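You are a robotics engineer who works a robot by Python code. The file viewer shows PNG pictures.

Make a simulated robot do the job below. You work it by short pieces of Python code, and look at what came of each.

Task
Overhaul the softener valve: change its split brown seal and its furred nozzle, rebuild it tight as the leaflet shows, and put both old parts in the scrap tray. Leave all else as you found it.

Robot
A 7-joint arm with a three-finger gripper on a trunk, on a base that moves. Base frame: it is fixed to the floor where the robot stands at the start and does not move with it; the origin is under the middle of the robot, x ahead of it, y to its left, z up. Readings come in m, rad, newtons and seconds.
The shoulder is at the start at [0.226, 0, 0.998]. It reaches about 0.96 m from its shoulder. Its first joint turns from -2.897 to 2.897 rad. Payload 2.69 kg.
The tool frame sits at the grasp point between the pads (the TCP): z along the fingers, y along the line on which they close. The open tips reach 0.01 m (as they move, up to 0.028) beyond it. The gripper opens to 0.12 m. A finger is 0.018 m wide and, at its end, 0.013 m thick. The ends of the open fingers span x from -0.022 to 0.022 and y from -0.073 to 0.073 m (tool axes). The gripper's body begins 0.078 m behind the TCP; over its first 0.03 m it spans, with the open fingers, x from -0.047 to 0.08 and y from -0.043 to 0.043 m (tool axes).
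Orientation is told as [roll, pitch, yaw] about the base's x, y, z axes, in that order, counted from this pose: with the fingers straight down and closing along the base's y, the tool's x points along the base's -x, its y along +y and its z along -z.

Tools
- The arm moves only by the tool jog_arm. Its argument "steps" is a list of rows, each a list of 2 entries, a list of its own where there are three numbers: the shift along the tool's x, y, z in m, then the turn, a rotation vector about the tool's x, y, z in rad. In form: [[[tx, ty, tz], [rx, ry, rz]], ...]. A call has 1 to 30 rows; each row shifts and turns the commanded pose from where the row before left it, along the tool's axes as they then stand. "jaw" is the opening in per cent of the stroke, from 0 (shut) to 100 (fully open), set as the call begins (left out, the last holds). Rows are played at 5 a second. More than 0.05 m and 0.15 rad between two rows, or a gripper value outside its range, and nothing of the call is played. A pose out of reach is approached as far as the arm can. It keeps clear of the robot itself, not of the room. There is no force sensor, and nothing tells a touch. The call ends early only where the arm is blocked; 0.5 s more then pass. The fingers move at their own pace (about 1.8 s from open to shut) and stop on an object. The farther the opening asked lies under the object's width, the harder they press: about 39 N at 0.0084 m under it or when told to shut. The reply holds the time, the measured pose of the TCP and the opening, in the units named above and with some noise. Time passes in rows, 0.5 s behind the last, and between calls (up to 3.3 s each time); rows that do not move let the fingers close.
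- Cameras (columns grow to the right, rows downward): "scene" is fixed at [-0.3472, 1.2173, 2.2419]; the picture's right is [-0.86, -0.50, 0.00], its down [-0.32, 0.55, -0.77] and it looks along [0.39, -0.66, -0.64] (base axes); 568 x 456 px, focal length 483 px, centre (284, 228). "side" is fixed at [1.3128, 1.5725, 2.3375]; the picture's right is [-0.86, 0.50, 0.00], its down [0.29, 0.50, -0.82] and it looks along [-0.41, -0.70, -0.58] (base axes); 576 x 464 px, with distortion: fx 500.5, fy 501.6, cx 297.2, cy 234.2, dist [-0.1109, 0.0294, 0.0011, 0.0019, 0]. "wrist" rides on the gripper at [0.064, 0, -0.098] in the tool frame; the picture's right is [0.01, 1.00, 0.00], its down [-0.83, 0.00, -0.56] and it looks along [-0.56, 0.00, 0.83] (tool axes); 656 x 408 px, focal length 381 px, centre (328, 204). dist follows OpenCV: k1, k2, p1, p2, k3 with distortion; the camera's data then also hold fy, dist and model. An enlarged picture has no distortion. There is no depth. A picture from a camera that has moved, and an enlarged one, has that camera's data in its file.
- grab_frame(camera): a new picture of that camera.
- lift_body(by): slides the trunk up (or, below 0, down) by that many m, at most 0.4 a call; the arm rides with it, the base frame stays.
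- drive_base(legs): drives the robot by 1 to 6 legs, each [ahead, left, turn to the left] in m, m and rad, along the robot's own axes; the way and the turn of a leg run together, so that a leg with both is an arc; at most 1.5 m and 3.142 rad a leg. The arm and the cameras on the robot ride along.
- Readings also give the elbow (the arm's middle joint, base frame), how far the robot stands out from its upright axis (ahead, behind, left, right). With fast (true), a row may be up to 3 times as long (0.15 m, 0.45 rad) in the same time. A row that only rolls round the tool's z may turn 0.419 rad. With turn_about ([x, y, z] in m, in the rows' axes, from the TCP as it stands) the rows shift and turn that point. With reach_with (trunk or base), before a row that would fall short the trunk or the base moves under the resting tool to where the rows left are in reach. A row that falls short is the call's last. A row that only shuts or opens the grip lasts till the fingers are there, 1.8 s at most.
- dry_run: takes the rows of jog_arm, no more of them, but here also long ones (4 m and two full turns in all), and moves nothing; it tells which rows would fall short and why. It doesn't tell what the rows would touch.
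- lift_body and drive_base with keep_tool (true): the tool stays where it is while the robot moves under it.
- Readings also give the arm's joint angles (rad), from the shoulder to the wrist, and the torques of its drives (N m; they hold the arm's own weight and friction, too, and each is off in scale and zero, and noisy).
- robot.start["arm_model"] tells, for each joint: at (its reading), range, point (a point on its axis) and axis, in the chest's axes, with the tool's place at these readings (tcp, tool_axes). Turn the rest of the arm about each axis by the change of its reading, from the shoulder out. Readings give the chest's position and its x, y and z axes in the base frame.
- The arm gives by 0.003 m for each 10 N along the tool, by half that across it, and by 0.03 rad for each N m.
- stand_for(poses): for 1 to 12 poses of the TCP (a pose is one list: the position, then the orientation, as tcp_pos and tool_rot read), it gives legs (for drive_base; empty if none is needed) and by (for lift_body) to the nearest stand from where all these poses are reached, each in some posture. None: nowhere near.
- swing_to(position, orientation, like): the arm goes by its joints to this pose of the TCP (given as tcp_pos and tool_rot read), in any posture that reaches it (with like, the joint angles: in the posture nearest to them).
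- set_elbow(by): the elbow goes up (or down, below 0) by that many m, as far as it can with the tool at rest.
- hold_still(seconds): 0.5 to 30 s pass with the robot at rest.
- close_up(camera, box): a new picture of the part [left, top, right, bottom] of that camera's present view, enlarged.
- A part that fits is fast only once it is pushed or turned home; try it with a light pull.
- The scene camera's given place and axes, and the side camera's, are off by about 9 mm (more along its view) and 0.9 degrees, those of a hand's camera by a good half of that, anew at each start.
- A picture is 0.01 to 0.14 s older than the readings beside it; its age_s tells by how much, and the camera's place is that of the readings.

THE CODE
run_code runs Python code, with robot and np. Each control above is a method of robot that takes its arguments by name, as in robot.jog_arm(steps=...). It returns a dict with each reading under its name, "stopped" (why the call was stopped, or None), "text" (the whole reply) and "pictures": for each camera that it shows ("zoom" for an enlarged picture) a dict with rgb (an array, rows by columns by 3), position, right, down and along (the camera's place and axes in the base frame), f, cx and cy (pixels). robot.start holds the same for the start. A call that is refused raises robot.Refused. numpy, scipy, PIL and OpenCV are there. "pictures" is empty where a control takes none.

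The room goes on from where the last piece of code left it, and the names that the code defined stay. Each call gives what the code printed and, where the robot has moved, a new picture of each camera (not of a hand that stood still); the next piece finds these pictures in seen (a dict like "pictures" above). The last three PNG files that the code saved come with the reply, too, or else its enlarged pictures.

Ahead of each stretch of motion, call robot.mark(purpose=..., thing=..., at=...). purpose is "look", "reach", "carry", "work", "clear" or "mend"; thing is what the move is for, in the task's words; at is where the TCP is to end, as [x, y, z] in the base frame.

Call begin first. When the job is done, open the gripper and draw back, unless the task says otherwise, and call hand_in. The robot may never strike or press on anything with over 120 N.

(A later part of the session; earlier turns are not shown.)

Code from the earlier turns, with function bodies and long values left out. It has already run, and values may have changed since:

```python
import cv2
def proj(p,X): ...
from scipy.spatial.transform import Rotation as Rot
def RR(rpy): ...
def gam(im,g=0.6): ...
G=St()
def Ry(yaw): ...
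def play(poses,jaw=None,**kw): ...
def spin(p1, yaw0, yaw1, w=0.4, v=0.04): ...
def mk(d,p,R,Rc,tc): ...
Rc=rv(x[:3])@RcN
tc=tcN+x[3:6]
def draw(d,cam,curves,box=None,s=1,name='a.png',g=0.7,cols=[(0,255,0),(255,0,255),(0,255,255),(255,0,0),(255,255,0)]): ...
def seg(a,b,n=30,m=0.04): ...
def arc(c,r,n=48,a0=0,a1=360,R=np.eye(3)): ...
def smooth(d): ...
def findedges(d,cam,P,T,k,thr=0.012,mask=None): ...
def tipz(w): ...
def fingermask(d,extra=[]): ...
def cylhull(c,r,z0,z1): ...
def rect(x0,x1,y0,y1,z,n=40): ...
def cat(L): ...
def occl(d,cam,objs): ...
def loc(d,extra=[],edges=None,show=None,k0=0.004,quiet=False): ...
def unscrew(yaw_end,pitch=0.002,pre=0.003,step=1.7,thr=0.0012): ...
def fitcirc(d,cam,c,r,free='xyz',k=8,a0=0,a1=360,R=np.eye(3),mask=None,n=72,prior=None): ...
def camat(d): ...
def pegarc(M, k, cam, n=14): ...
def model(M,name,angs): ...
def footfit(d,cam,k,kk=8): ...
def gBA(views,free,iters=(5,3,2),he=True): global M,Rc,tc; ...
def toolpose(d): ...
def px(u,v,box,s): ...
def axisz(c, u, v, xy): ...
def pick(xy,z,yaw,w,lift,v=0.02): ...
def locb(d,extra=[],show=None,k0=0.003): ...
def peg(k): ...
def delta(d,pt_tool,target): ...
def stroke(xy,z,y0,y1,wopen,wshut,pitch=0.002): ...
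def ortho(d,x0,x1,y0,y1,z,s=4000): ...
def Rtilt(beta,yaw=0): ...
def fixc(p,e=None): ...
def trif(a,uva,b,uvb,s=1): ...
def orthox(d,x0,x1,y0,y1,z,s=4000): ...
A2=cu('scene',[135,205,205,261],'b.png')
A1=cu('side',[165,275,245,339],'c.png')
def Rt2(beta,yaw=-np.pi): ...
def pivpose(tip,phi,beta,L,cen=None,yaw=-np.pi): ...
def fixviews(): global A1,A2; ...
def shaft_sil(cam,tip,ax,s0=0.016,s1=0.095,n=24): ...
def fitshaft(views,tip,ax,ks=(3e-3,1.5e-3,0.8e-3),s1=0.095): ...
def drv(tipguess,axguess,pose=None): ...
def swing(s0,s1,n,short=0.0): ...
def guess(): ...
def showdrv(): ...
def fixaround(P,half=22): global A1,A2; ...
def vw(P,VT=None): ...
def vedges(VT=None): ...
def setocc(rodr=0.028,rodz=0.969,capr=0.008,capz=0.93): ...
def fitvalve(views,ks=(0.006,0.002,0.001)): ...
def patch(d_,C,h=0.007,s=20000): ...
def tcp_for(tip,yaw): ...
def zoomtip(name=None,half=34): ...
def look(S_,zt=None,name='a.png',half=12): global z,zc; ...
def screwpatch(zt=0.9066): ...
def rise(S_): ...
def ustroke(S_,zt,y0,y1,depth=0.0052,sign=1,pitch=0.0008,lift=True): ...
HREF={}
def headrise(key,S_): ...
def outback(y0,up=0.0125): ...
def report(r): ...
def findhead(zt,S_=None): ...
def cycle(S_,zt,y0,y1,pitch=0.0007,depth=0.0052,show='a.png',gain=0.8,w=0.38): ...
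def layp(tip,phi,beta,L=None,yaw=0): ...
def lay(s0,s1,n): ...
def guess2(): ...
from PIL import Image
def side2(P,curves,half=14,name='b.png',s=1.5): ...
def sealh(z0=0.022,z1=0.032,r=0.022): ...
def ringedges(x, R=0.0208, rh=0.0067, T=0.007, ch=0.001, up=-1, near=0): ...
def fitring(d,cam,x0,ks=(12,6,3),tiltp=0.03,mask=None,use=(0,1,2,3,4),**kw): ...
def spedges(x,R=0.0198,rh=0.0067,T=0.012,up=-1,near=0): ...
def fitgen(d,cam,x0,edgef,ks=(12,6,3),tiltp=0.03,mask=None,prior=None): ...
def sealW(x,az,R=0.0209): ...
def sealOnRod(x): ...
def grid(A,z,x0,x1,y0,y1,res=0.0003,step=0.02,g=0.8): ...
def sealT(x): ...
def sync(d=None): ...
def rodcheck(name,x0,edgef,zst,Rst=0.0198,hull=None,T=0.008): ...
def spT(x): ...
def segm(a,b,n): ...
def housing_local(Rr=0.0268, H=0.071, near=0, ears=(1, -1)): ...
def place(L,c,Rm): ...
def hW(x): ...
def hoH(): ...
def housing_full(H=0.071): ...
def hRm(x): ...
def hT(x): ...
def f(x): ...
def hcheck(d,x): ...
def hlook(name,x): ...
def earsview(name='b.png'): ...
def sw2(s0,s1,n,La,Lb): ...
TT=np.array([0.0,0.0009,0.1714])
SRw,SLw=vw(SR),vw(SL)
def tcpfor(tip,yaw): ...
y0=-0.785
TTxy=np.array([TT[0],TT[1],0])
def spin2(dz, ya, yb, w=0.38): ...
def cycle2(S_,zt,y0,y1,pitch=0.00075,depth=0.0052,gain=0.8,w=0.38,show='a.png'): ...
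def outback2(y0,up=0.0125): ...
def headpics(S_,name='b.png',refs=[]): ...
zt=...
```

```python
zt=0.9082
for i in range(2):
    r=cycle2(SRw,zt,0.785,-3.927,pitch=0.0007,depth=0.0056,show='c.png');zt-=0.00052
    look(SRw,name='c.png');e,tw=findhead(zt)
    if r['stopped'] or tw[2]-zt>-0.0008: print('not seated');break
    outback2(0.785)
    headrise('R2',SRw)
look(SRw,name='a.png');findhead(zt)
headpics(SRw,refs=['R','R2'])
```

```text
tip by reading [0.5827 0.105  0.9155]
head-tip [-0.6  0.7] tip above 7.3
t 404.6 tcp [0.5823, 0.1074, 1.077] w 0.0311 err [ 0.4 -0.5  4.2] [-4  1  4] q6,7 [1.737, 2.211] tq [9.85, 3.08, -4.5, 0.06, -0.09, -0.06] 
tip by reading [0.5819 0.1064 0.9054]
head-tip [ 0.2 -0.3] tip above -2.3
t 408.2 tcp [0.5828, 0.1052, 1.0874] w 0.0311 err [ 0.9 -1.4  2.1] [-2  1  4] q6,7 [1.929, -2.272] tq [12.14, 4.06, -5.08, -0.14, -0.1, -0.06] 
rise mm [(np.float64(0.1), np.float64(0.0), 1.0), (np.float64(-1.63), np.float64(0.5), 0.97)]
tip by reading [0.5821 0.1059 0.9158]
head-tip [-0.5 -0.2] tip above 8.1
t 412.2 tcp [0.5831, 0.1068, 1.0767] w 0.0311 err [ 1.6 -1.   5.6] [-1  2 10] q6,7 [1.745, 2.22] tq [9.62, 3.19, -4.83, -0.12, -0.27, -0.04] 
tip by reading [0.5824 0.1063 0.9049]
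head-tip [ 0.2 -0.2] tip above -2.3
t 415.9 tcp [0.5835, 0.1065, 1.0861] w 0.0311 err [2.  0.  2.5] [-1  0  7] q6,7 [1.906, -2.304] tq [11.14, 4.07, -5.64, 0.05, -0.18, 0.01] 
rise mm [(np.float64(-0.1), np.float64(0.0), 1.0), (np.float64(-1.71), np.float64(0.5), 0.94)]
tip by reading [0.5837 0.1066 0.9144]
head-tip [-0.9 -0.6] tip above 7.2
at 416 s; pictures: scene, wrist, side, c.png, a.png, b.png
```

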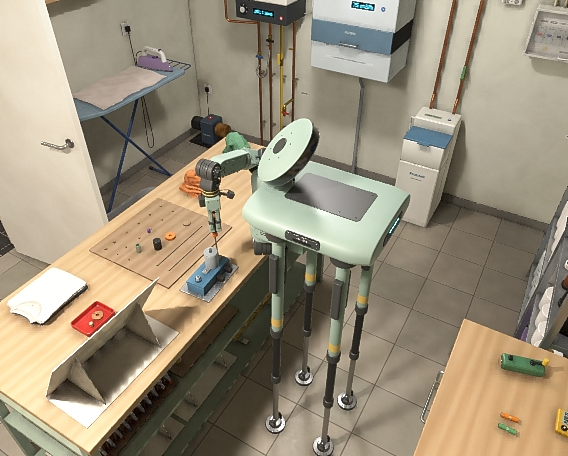

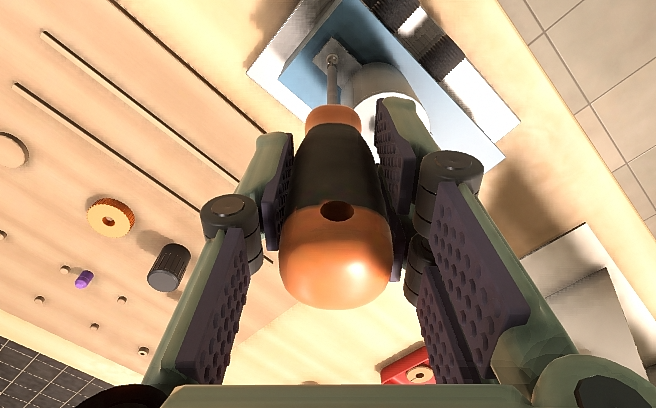

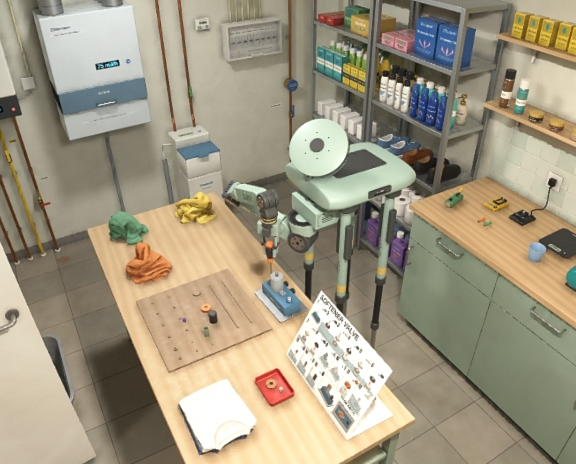

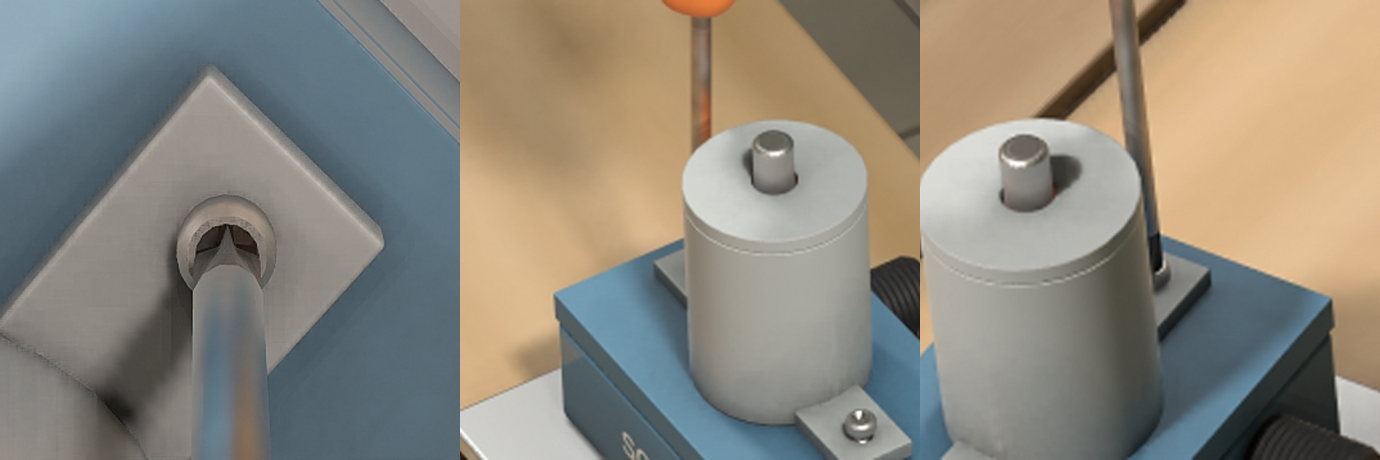

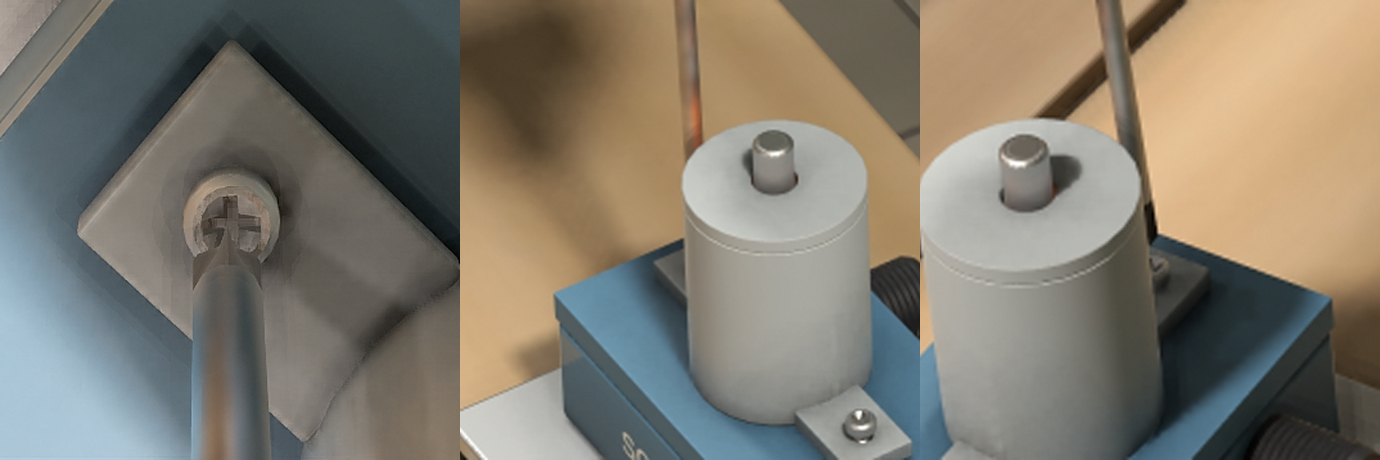

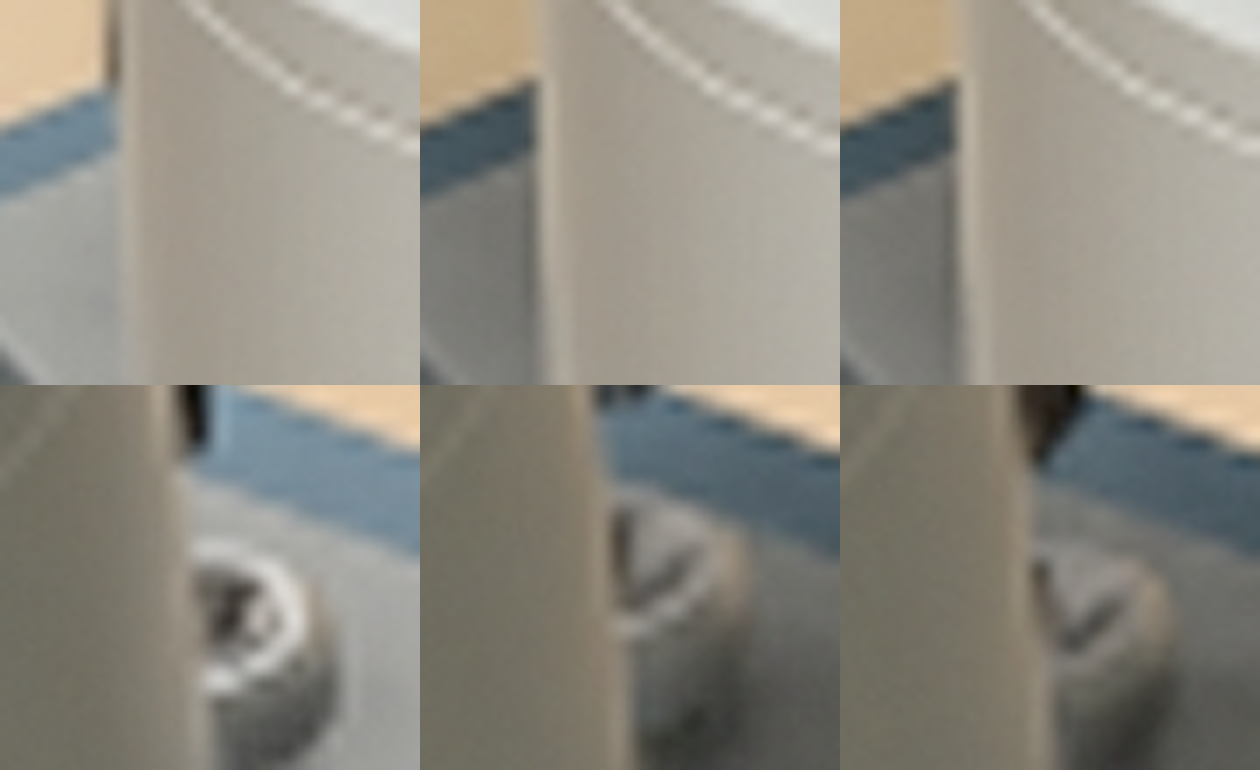

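```python
zt=0.9070
def tq(n=6):
    v=np.array([robot.grab_frame(camera='wrist').get('joint torques',[np.nan]*7) for i in range(1)]);return v
r=cycle2(SRw,zt,0.785,-1.6,pitch=0.00075,depth=0.0062,show='c.png',w=0.33)
look(SRw,name='a.png');findhead(0.9067)
print(tq())
headpics(SRw,refs=['R','R2'])
```

```text
tip by reading [0.5837 0.1066 0.9144]
head-tip [-0.9 -0.5] tip above 7.4
t 418.8 tcp [0.5812, 0.1072, 1.0758] w 0.0311 err [2.  0.5 6.1] [ 1 -7  7] q6,7 [1.756, -0.087] tq [9.31, 2.69, -3.43, 0.34, 0.0, -0.02] 
tip by reading [0.5835 0.1067 0.904 ]
head-tip [-0.2 -0. ] tip above -2.7
[[nan nan nan nan nan nan nan]]
at 419 s; pictures: scene, wrist, side, c.png, a.png, b.png
```

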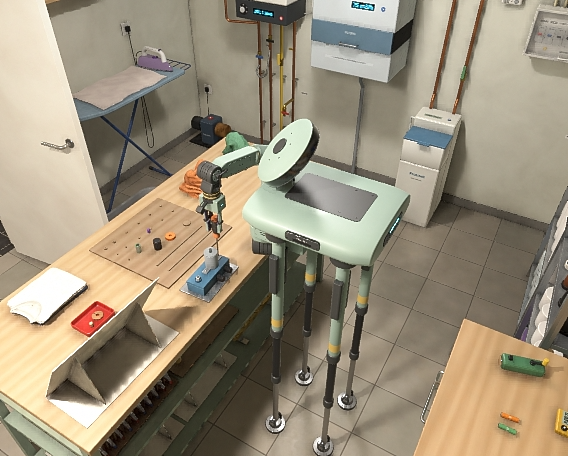

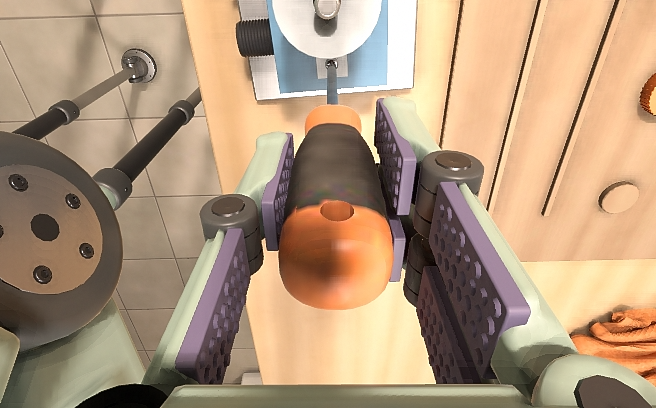

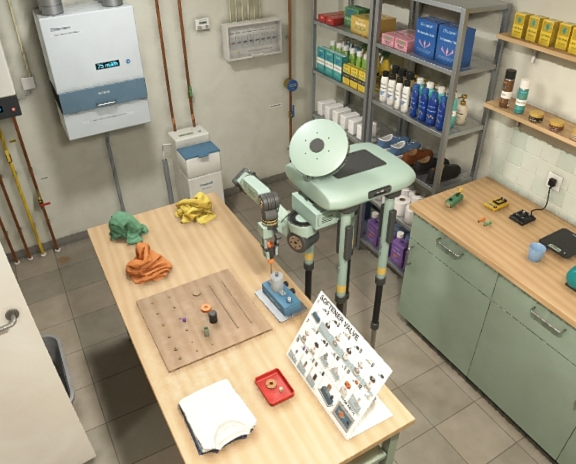

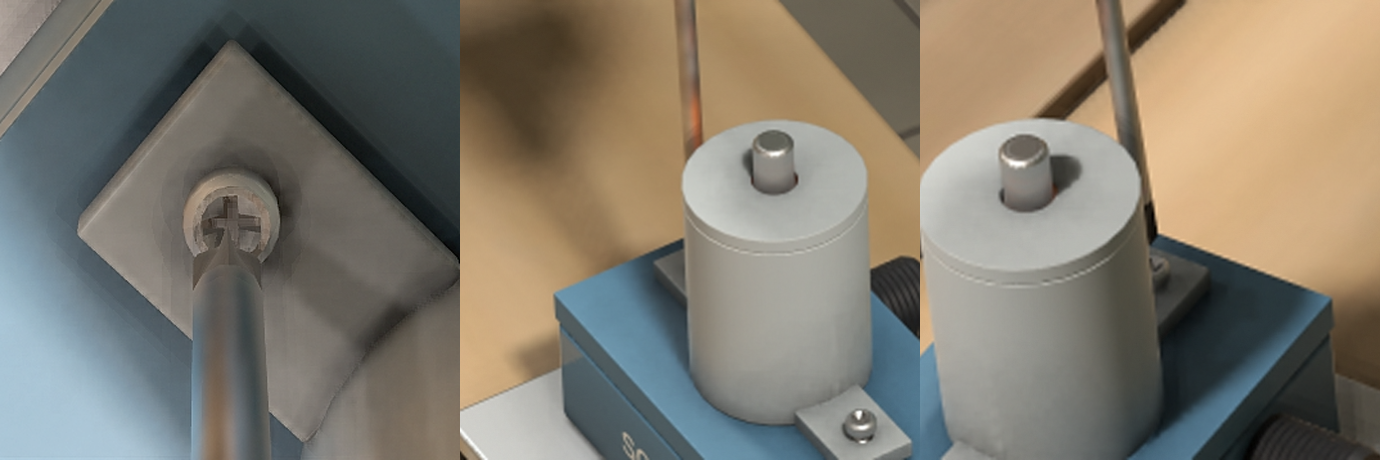

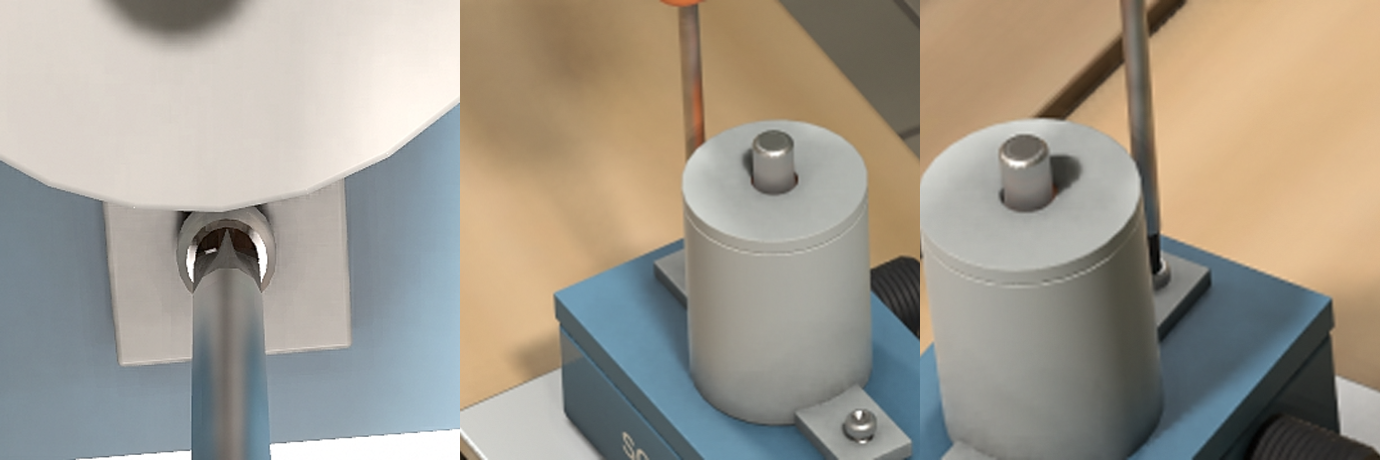

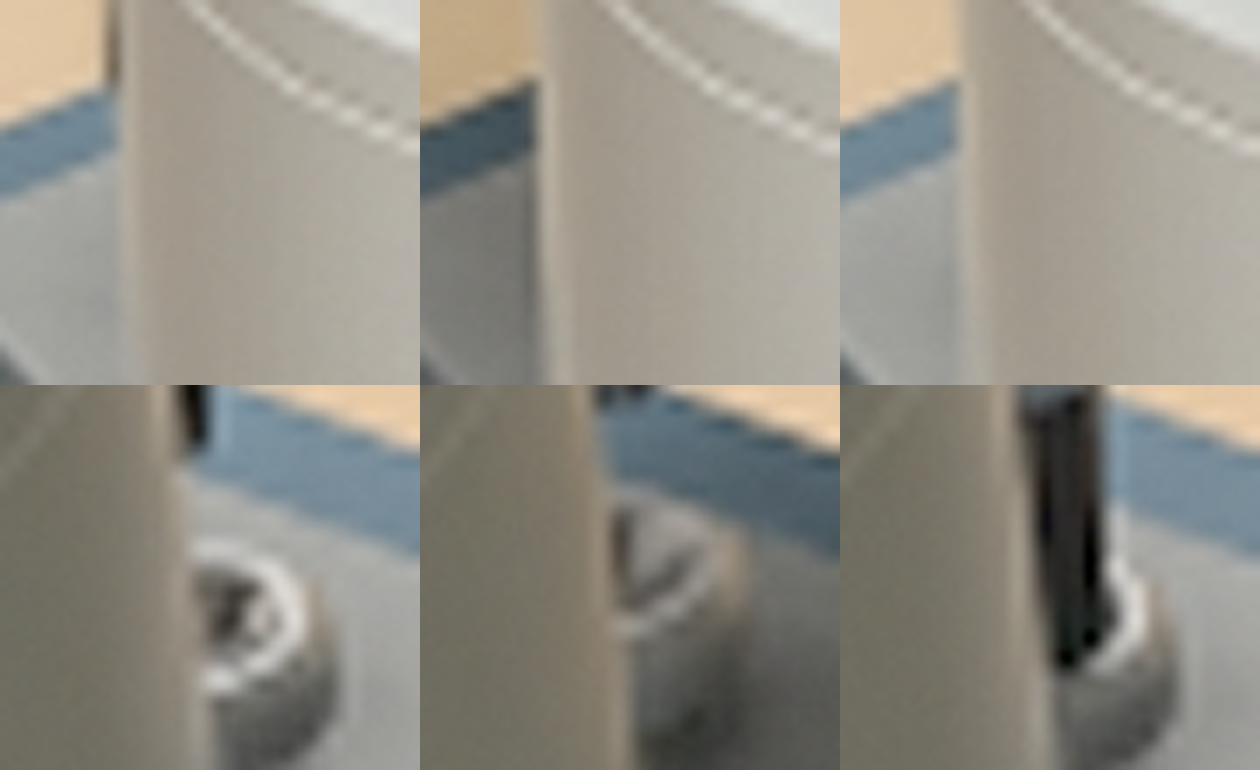

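```python
def rimrise(key,S_):
    fixaround(np.array(S_)+[0,0,0.004],10);A,B_=A2,HREF[key][1]
    c=fixc(A);u,v=proj(c,np.array(S_));ppm=np.linalg.norm(proj(c,np.array(S_)+[0,0,0.001])-proj(c,S_));u,v=int(u),int(v)
    T_=smooth(B_).mean(-1)[v-4:v+28,u+10:u+22];I=smooth(A).mean(-1)[v-14:v+38,u+8:u+24]
    T_=cv2.resize(T_,None,fx=8,fy=8,interpolation=cv2.INTER_CUBIC);I=cv2.resize(I,None,fx=8,fy=8,interpolation=cv2.INTER_CUBIC)
    m=cv2.matchTemplate(I,T_,cv2.TM_CCOEFF_NORMED);j=np.unravel_index(np.argmax(m),m.shape);return round((10-j[0]/8)/ppm,2),j[1]/8-2,round(float(m.max()),2)
print(rimrise('R',SRw))
def earang():
    # turn of the valve, from the ear's edges in the wrist zoom
    z=zoomtip();z['read']={k:G.last[k] for k in ('tcp_pos','tool_rot','gripper_width','joint angles')};return z
def nudge(dy):
    r=play(spin2(0.00075*dy/2/np.pi,G.yaw,G.yaw+dy,w=0.41)[-1:]);G.yaw+=dy;return r
for i in range(4):
    r=nudge(-0.25);print('  yaw',round(G.yaw,2),rimrise('R',SRw))
    er=Rot.from_matrix(RR(r['tool_rot'])@G.R.T).as_rotvec()[2]
    if r['joint torques'][6]>0.1 or er>0.02 or r['stopped']: break
look(SRw,name='a.png');findhead(0.9066)
headpics(SRw,refs=['R','R2'])
```

```text
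(np.float64(0.13), np.float64(0.375), 0.99)
t 419.3 tcp [0.5812, 0.1063, 1.0756] w 0.0311 err [ 2.  -0.7  5.9] [ 4 -2  8] q6,7 [1.744, 0.143] tq [9.19, 2.09, -3.33, 0.09, 0.13, -0.09] 
  yaw -1.85 (np.float64(0.09), np.float64(0.25), 0.99)
t 419.8 tcp [0.5817, 0.1067, 1.0756] w 0.0311 err [ 2.4 -0.5  5.9] [ 1 -2 12] q6,7 [1.745, 0.393] tq [9.61, 2.66, -3.63, 0.18, -0.1, -0.06] 
  yaw -2.1 (np.float64(0.13), np.float64(0.75), 0.97)
t 420.4 tcp [0.5812, 0.1067, 1.0755] w 0.0311 err [ 1.8 -0.6  5.9] [-1 -4  6] q6,7 [1.731, 0.634] tq [9.81, 2.49, -3.61, 0.37, 0.02, -0.02] 
  yaw -2.35 (np.float64(0.13), np.float64(1.0), 0.95)
t 421.0 tcp [0.5809, 0.1078, 1.075] w 0.0311 err [1.3 0.3 5.4] [-2 -1  6] q6,7 [1.74, 0.892] tq [9.27, 2.6, -4.28, 0.23, -0.05, -0.07] 
  yaw -2.6 (np.float64(0.13), np.float64(1.0), 0.95)
tip by reading [0.5817 0.1067 0.9034]
head-tip [0.5 0.7] tip above -3.2
at 421 s; pictures: scene, wrist, side, a.png, b.png
```

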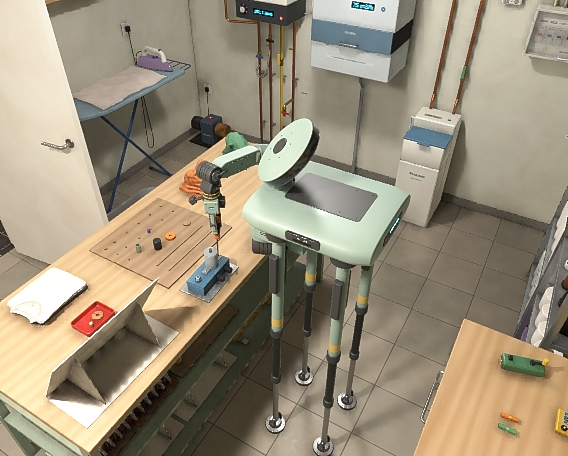

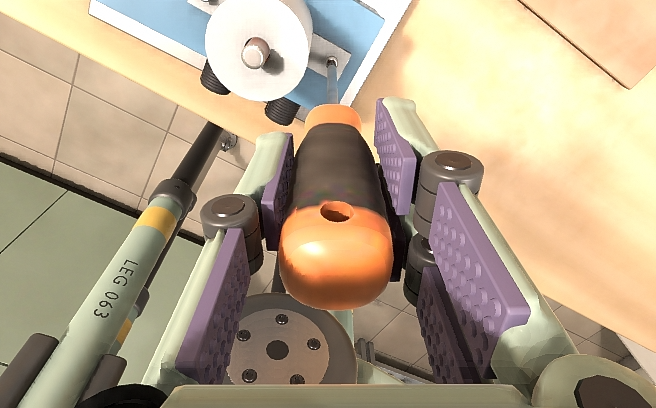

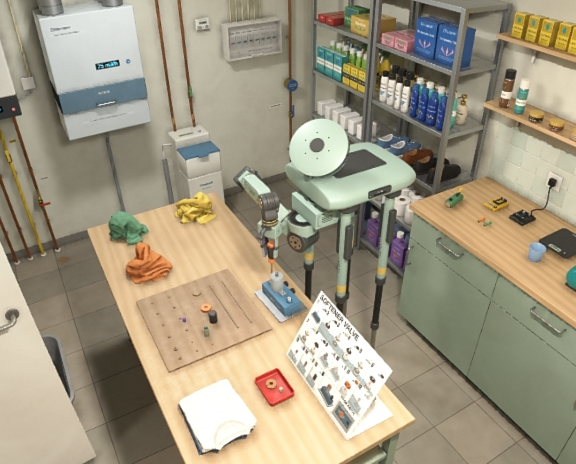

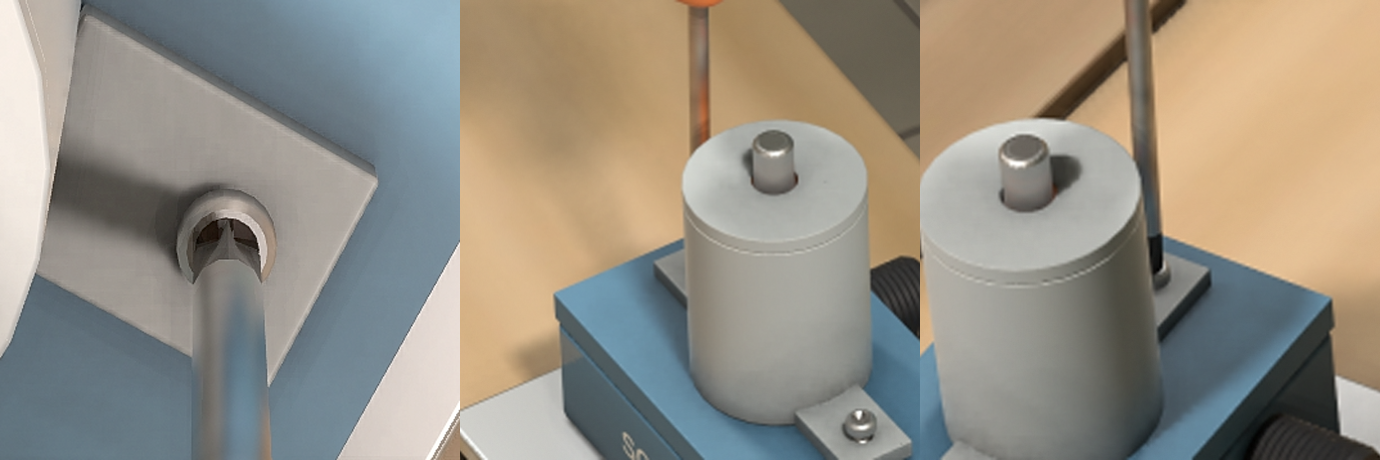

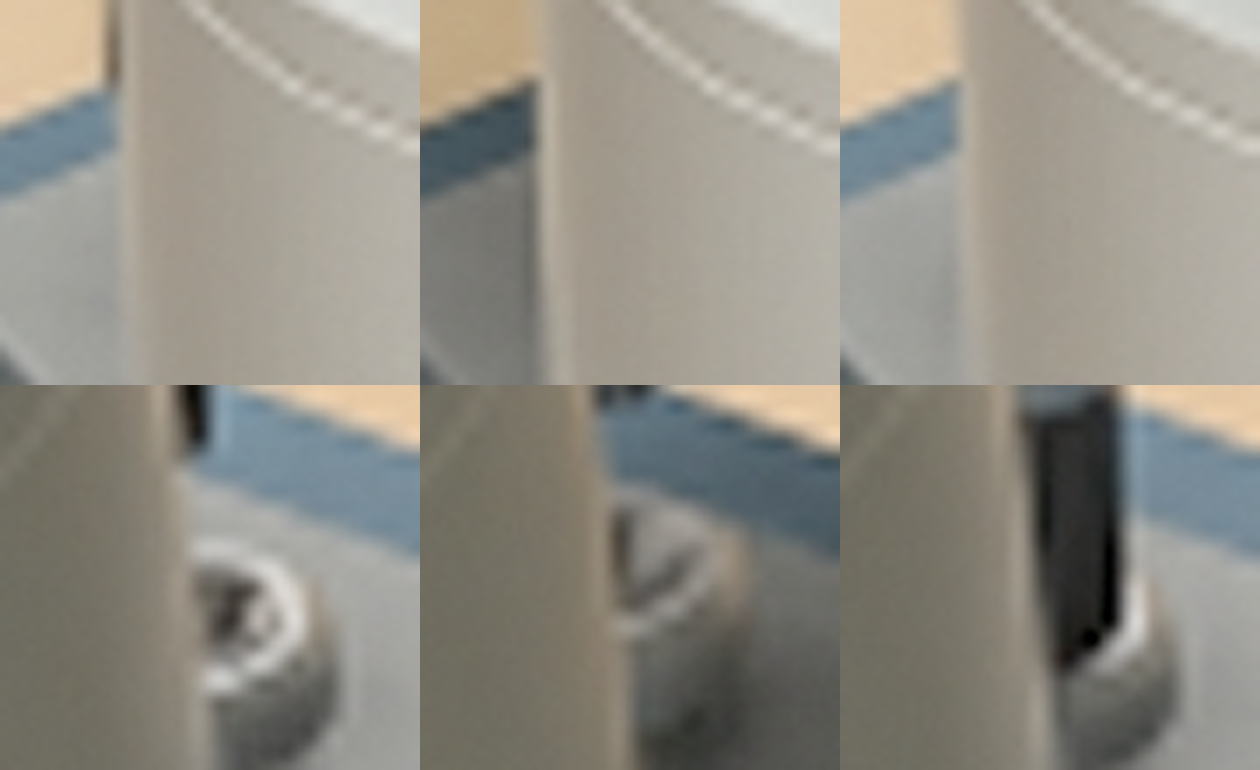

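```python
def tipcrop():
    z=zoomtip();c=mk(z,np.zeros(3),np.eye(3),Rc,tc);u,v=proj(c,TT);u,v=int(u),int(v)
    return cv2.resize(gam(z['rgb'][v-50:v+40,u-45:u+45],0.55),None,fx=4,fy=4,interpolation=cv2.INTER_CUBIC)
cr=[tipcrop()]
for i in range(5):
    r=nudge(-0.27);print('  yaw',round(G.yaw,2),rimrise('R',SRw));cr.append(tipcrop())
    er=Rot.from_matrix(RR(r['tool_rot'])@G.R.T).as_rotvec()[2]
    if r['joint torques'][6]>0.1 or er>0.02 or r['stopped']: break
while len(cr)<6: cr.append(cr[0]*0)
Image.fromarray(np.vstack([np.hstack(cr[:3]),np.hstack(cr[3:])])).save('c.png')
look(SRw,name='a.png');findhead(0.9066)
headpics(SRw,refs=['R','R2'])
```

```text
t 421.6 tcp [0.5809, 0.1077, 1.075] w 0.0311 err [1.1 0.1 5.4] [ 1 -2 13] q6,7 [1.737, 1.152] tq [9.31, 3.38, -4.39, -0.03, -0.21, -0.01] 
  yaw -2.87 (np.float64(0.09), np.float64(0.75), 0.98)
t 422.2 tcp [0.5805, 0.108, 1.075] w 0.0311 err [0.4 0.4 5.5] [ 1 -5  8] q6,7 [1.735, 1.424] tq [9.72, 2.75, -5.14, 0.06, -0.02, 0.02] 
  yaw -3.14 (np.float64(0.04), np.float64(0.375), 0.99)
t 422.8 tcp [0.5816, 0.1078, 1.0755] w 0.0311 err [1.3 0.2 6. ] [-3 -1  9] q6,7 [1.738, 1.693] tq [9.71, 3.26, -5.14, -0.05, -0.23, 0.05] 
  yaw -3.41 (np.float64(0.0), np.float64(0.25), 0.99)
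t 423.5 tcp [0.5816, 0.1073, 1.0755] w 0.0311 err [ 1.1 -0.2  6. ] [ 1 -3 12] q6,7 [1.742, 1.969] tq [9.71, 2.93, -4.69, -0.25, -0.23, -0.01] 
  yaw -3.68 (np.float64(0.09), np.float64(0.75), 0.98)
t 424.0 tcp [0.5816, 0.1073, 1.0754] w 0.0311 err [ 0.9 -0.   6. ] [ 2 -5 11] q6,7 [1.742, 2.243] tq [9.2, 3.22, -5.08, -0.05, -0.11, 0.13] 
  yaw -3.95 (np.float64(0.13), np.float64(1.0), 0.96)
tip by reading [0.5822 0.1072 0.904 ]
head-tip [ 0.9 -0.6] tip above -2.6
at 424 s; pictures: scene, wrist, side, c.png, a.png, b.png
```

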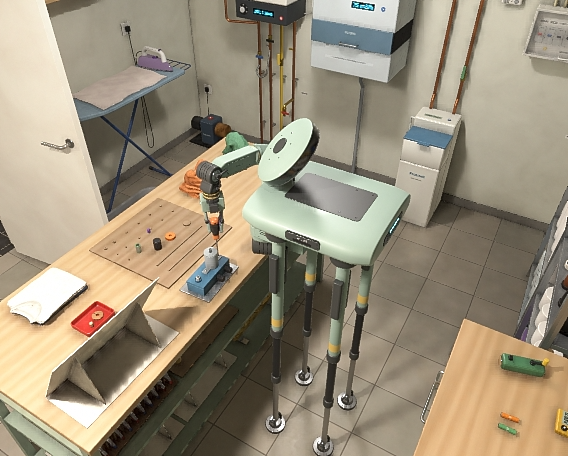

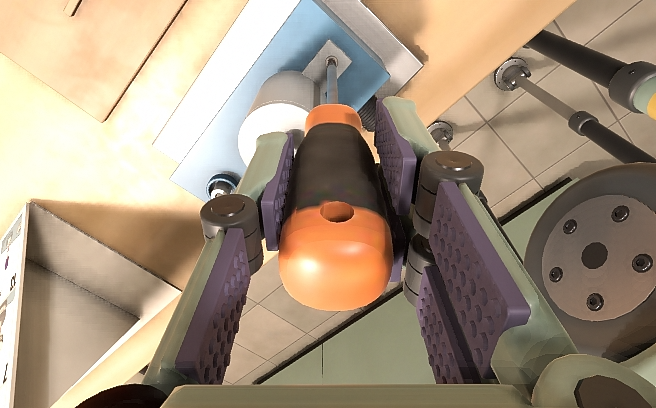

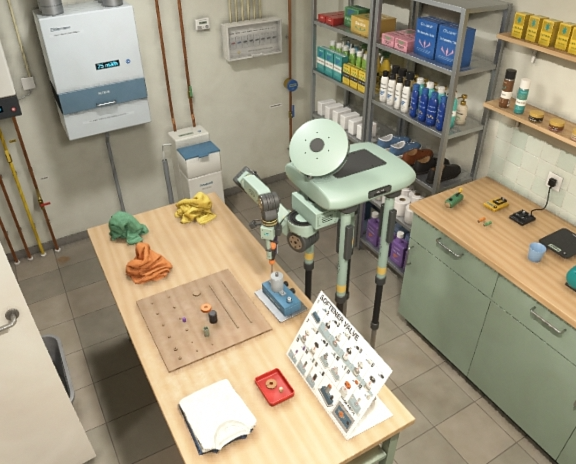

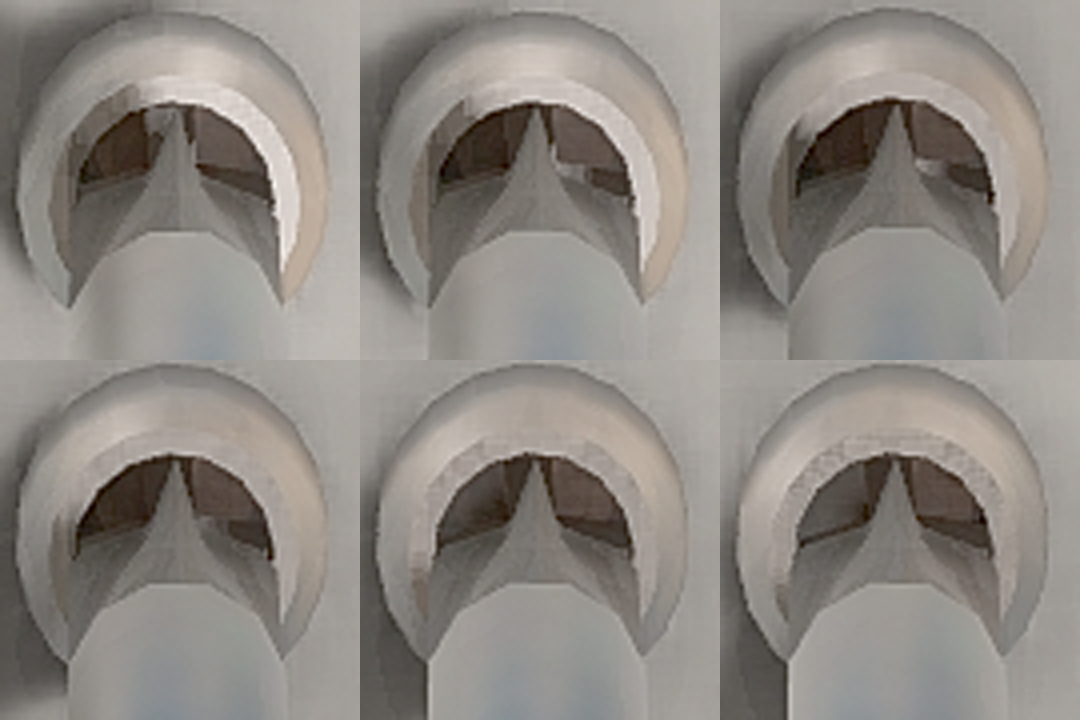

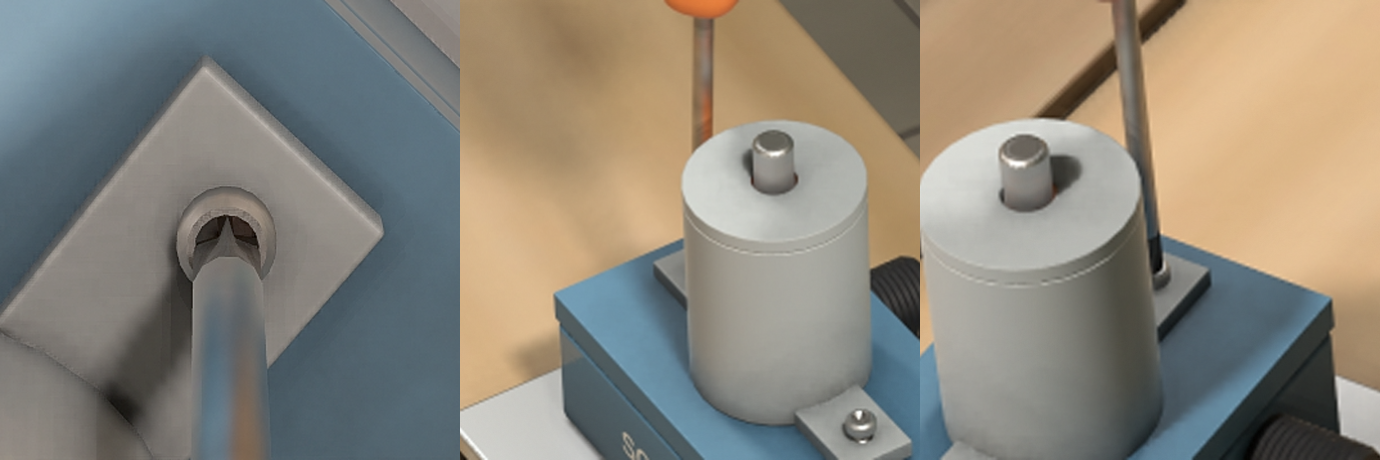

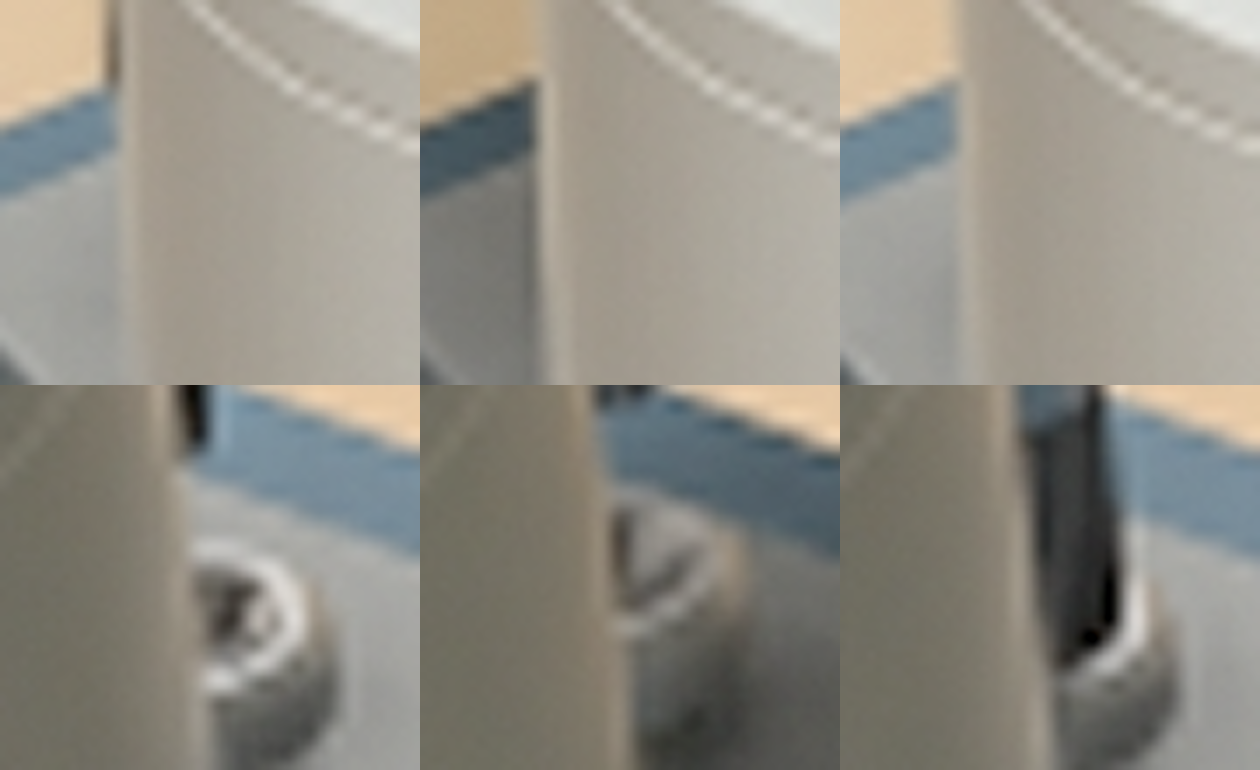

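```python
cr=[tipcrop()]
for i in range(4):
    r=nudge(-0.13);print('  yaw',round(G.yaw,2),rimrise('R',SRw));cr.append(tipcrop())
    er=Rot.from_matrix(RR(r['tool_rot'])@G.R.T).as_rotvec()[2]
    if r['joint torques'][6]>0.3 or er>0.025 or r['stopped']: break
while len(cr)<6: cr.append(cr[0]*0)
Image.fromarray(np.vstack([np.hstack(cr[:3]),np.hstack(cr[3:])])).save('c.png')
look(SRw,name='a.png');findhead(0.9066)
```

```text
t 424.7 tcp [0.5818, 0.1076, 1.0754] w 0.0311 err [1.  0.4 6. ] [-1 -2 13] q6,7 [1.752, 2.381] tq [10.05, 3.35, -4.7, -0.19, -0.28, 0.11] 
  yaw -4.08 (np.float64(0.17), np.float64(1.0), 0.96)
t 425.2 tcp [0.5815, 0.1078, 1.0754] w 0.0311 err [0.6 0.7 6. ] [-1 -5 15] q6,7 [1.723, 2.468] tq [9.66, 2.2, -4.27, 0.0, -0.33, 0.09] 
  yaw -4.21 (np.float64(0.09), np.float64(0.875), 0.97)
t 425.7 tcp [0.5816, 0.108, 1.0754] w 0.0311 err [0.7 1.  6. ] [-1 -5 15] q6,7 [1.733, 2.621] tq [9.43, 2.38, -4.16, 0.02, -0.33, 0.14] 
  yaw -4.34 (np.float64(0.13), np.float64(0.75), 0.98)
t 426.2 tcp [0.5818, 0.1081, 1.0754] w 0.0311 err [0.9 1.2 6. ] [ 0 -5 13] q6,7 [1.723, 2.737] tq [9.43, 2.6, -3.93, -0.13, -0.21, 0.16] 
  yaw -4.47 (np.float64(0.04), np.float64(0.625), 0.99)
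tip by reading [0.5817 0.1078 0.9035]
head-tip [ 1.  -0.8] tip above -3.1
at 426 s; pictures: scene, wrist, side, c.png, a.png
```

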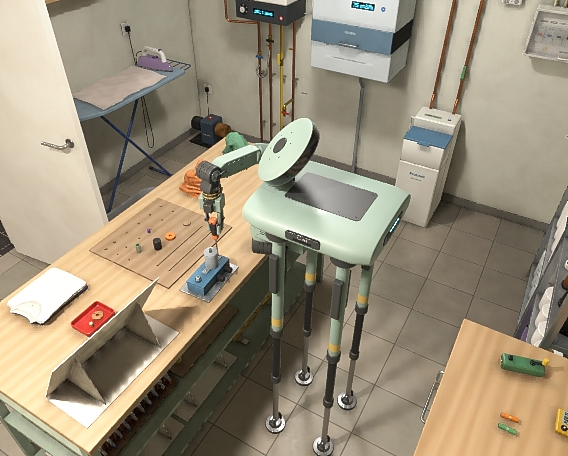

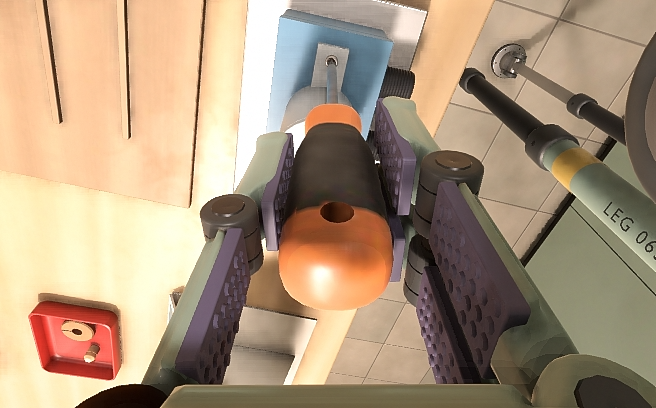

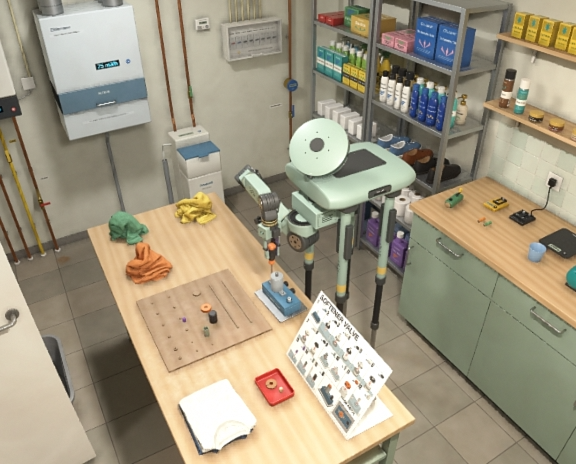

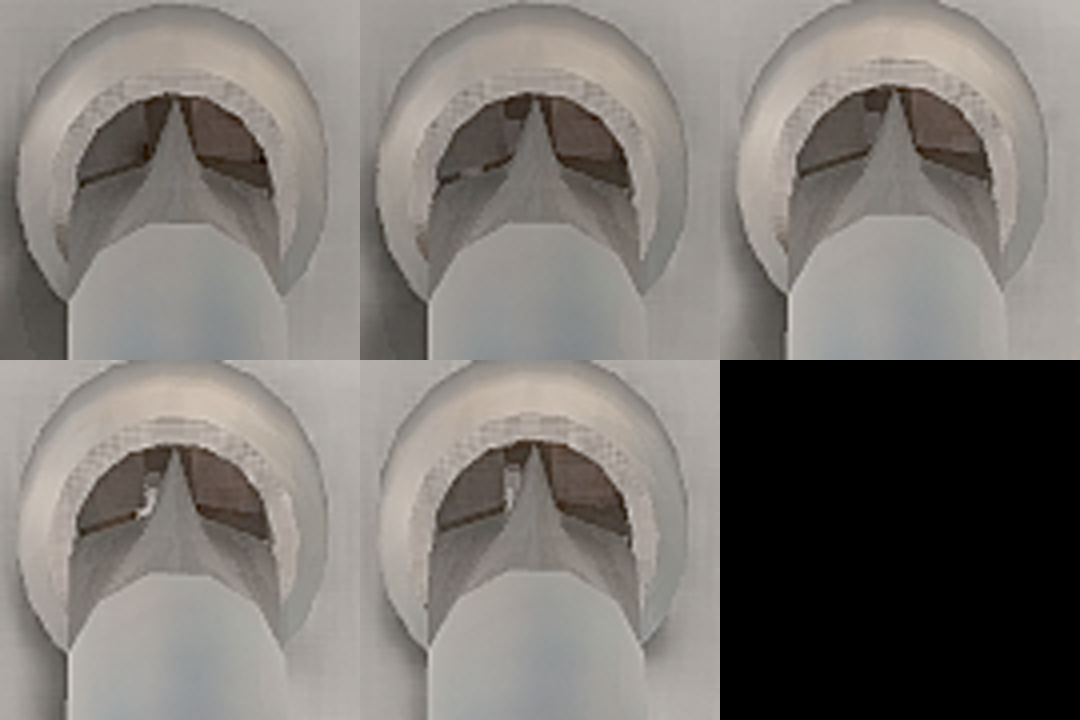

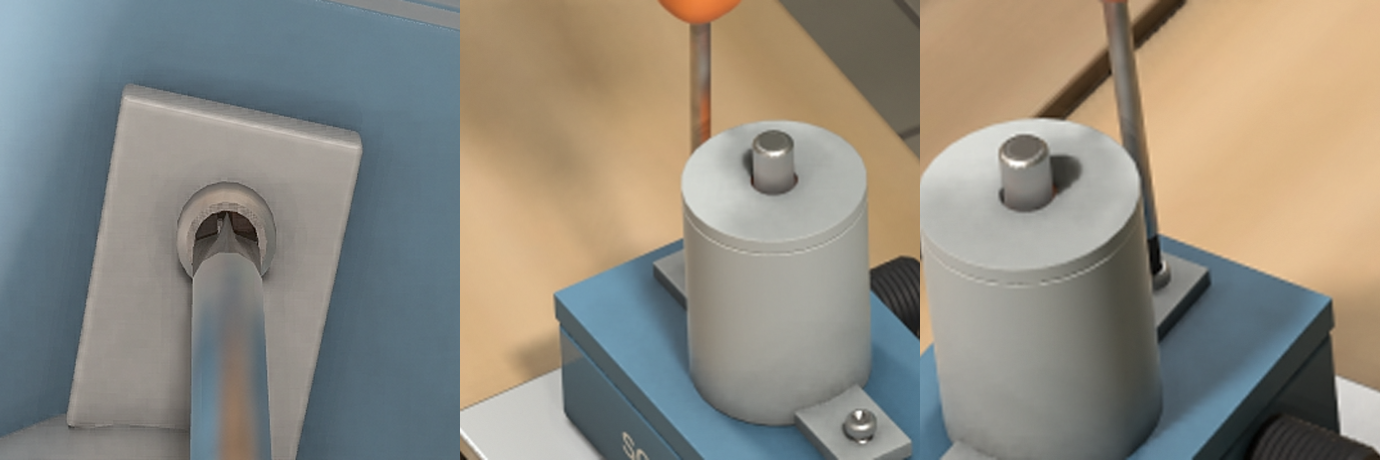

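```python
outback2(-4.47+0.07+np.pi,up=0.0125)
# re-measure the tip in the hand from the wrist zoom
zz=zoomtip();c=mk(zz,np.zeros(3),np.eye(3),Rc,tc);u,v=proj(c,TT)
draw(zz,c,[TT],box=[u-60,v-75,u+60,v+45],s=7,name='c.png',g=0.6)
look(SRw,name='a.png');findhead(0.9066)
print(rimrise('R',SRw));headpics(SRw,refs=['R','R2'])
```

```text
t 429.0 tcp [0.5806, 0.1059, 1.0849] w 0.0311 err [ 1.4 -0.5  3. ] [ 0 -2  8] q6,7 [1.904, -0.243] tq [11.04, 4.16, -5.27, -0.18, -0.26, -0.05] 
tip by reading [0.5811 0.106  0.9133]
head-tip [1.4 0.1] tip above 6.7
(np.float64(-0.69), np.float64(1.25), 0.92)
at 429 s; pictures: scene, wrist, side, c.png, a.png, b.png
```

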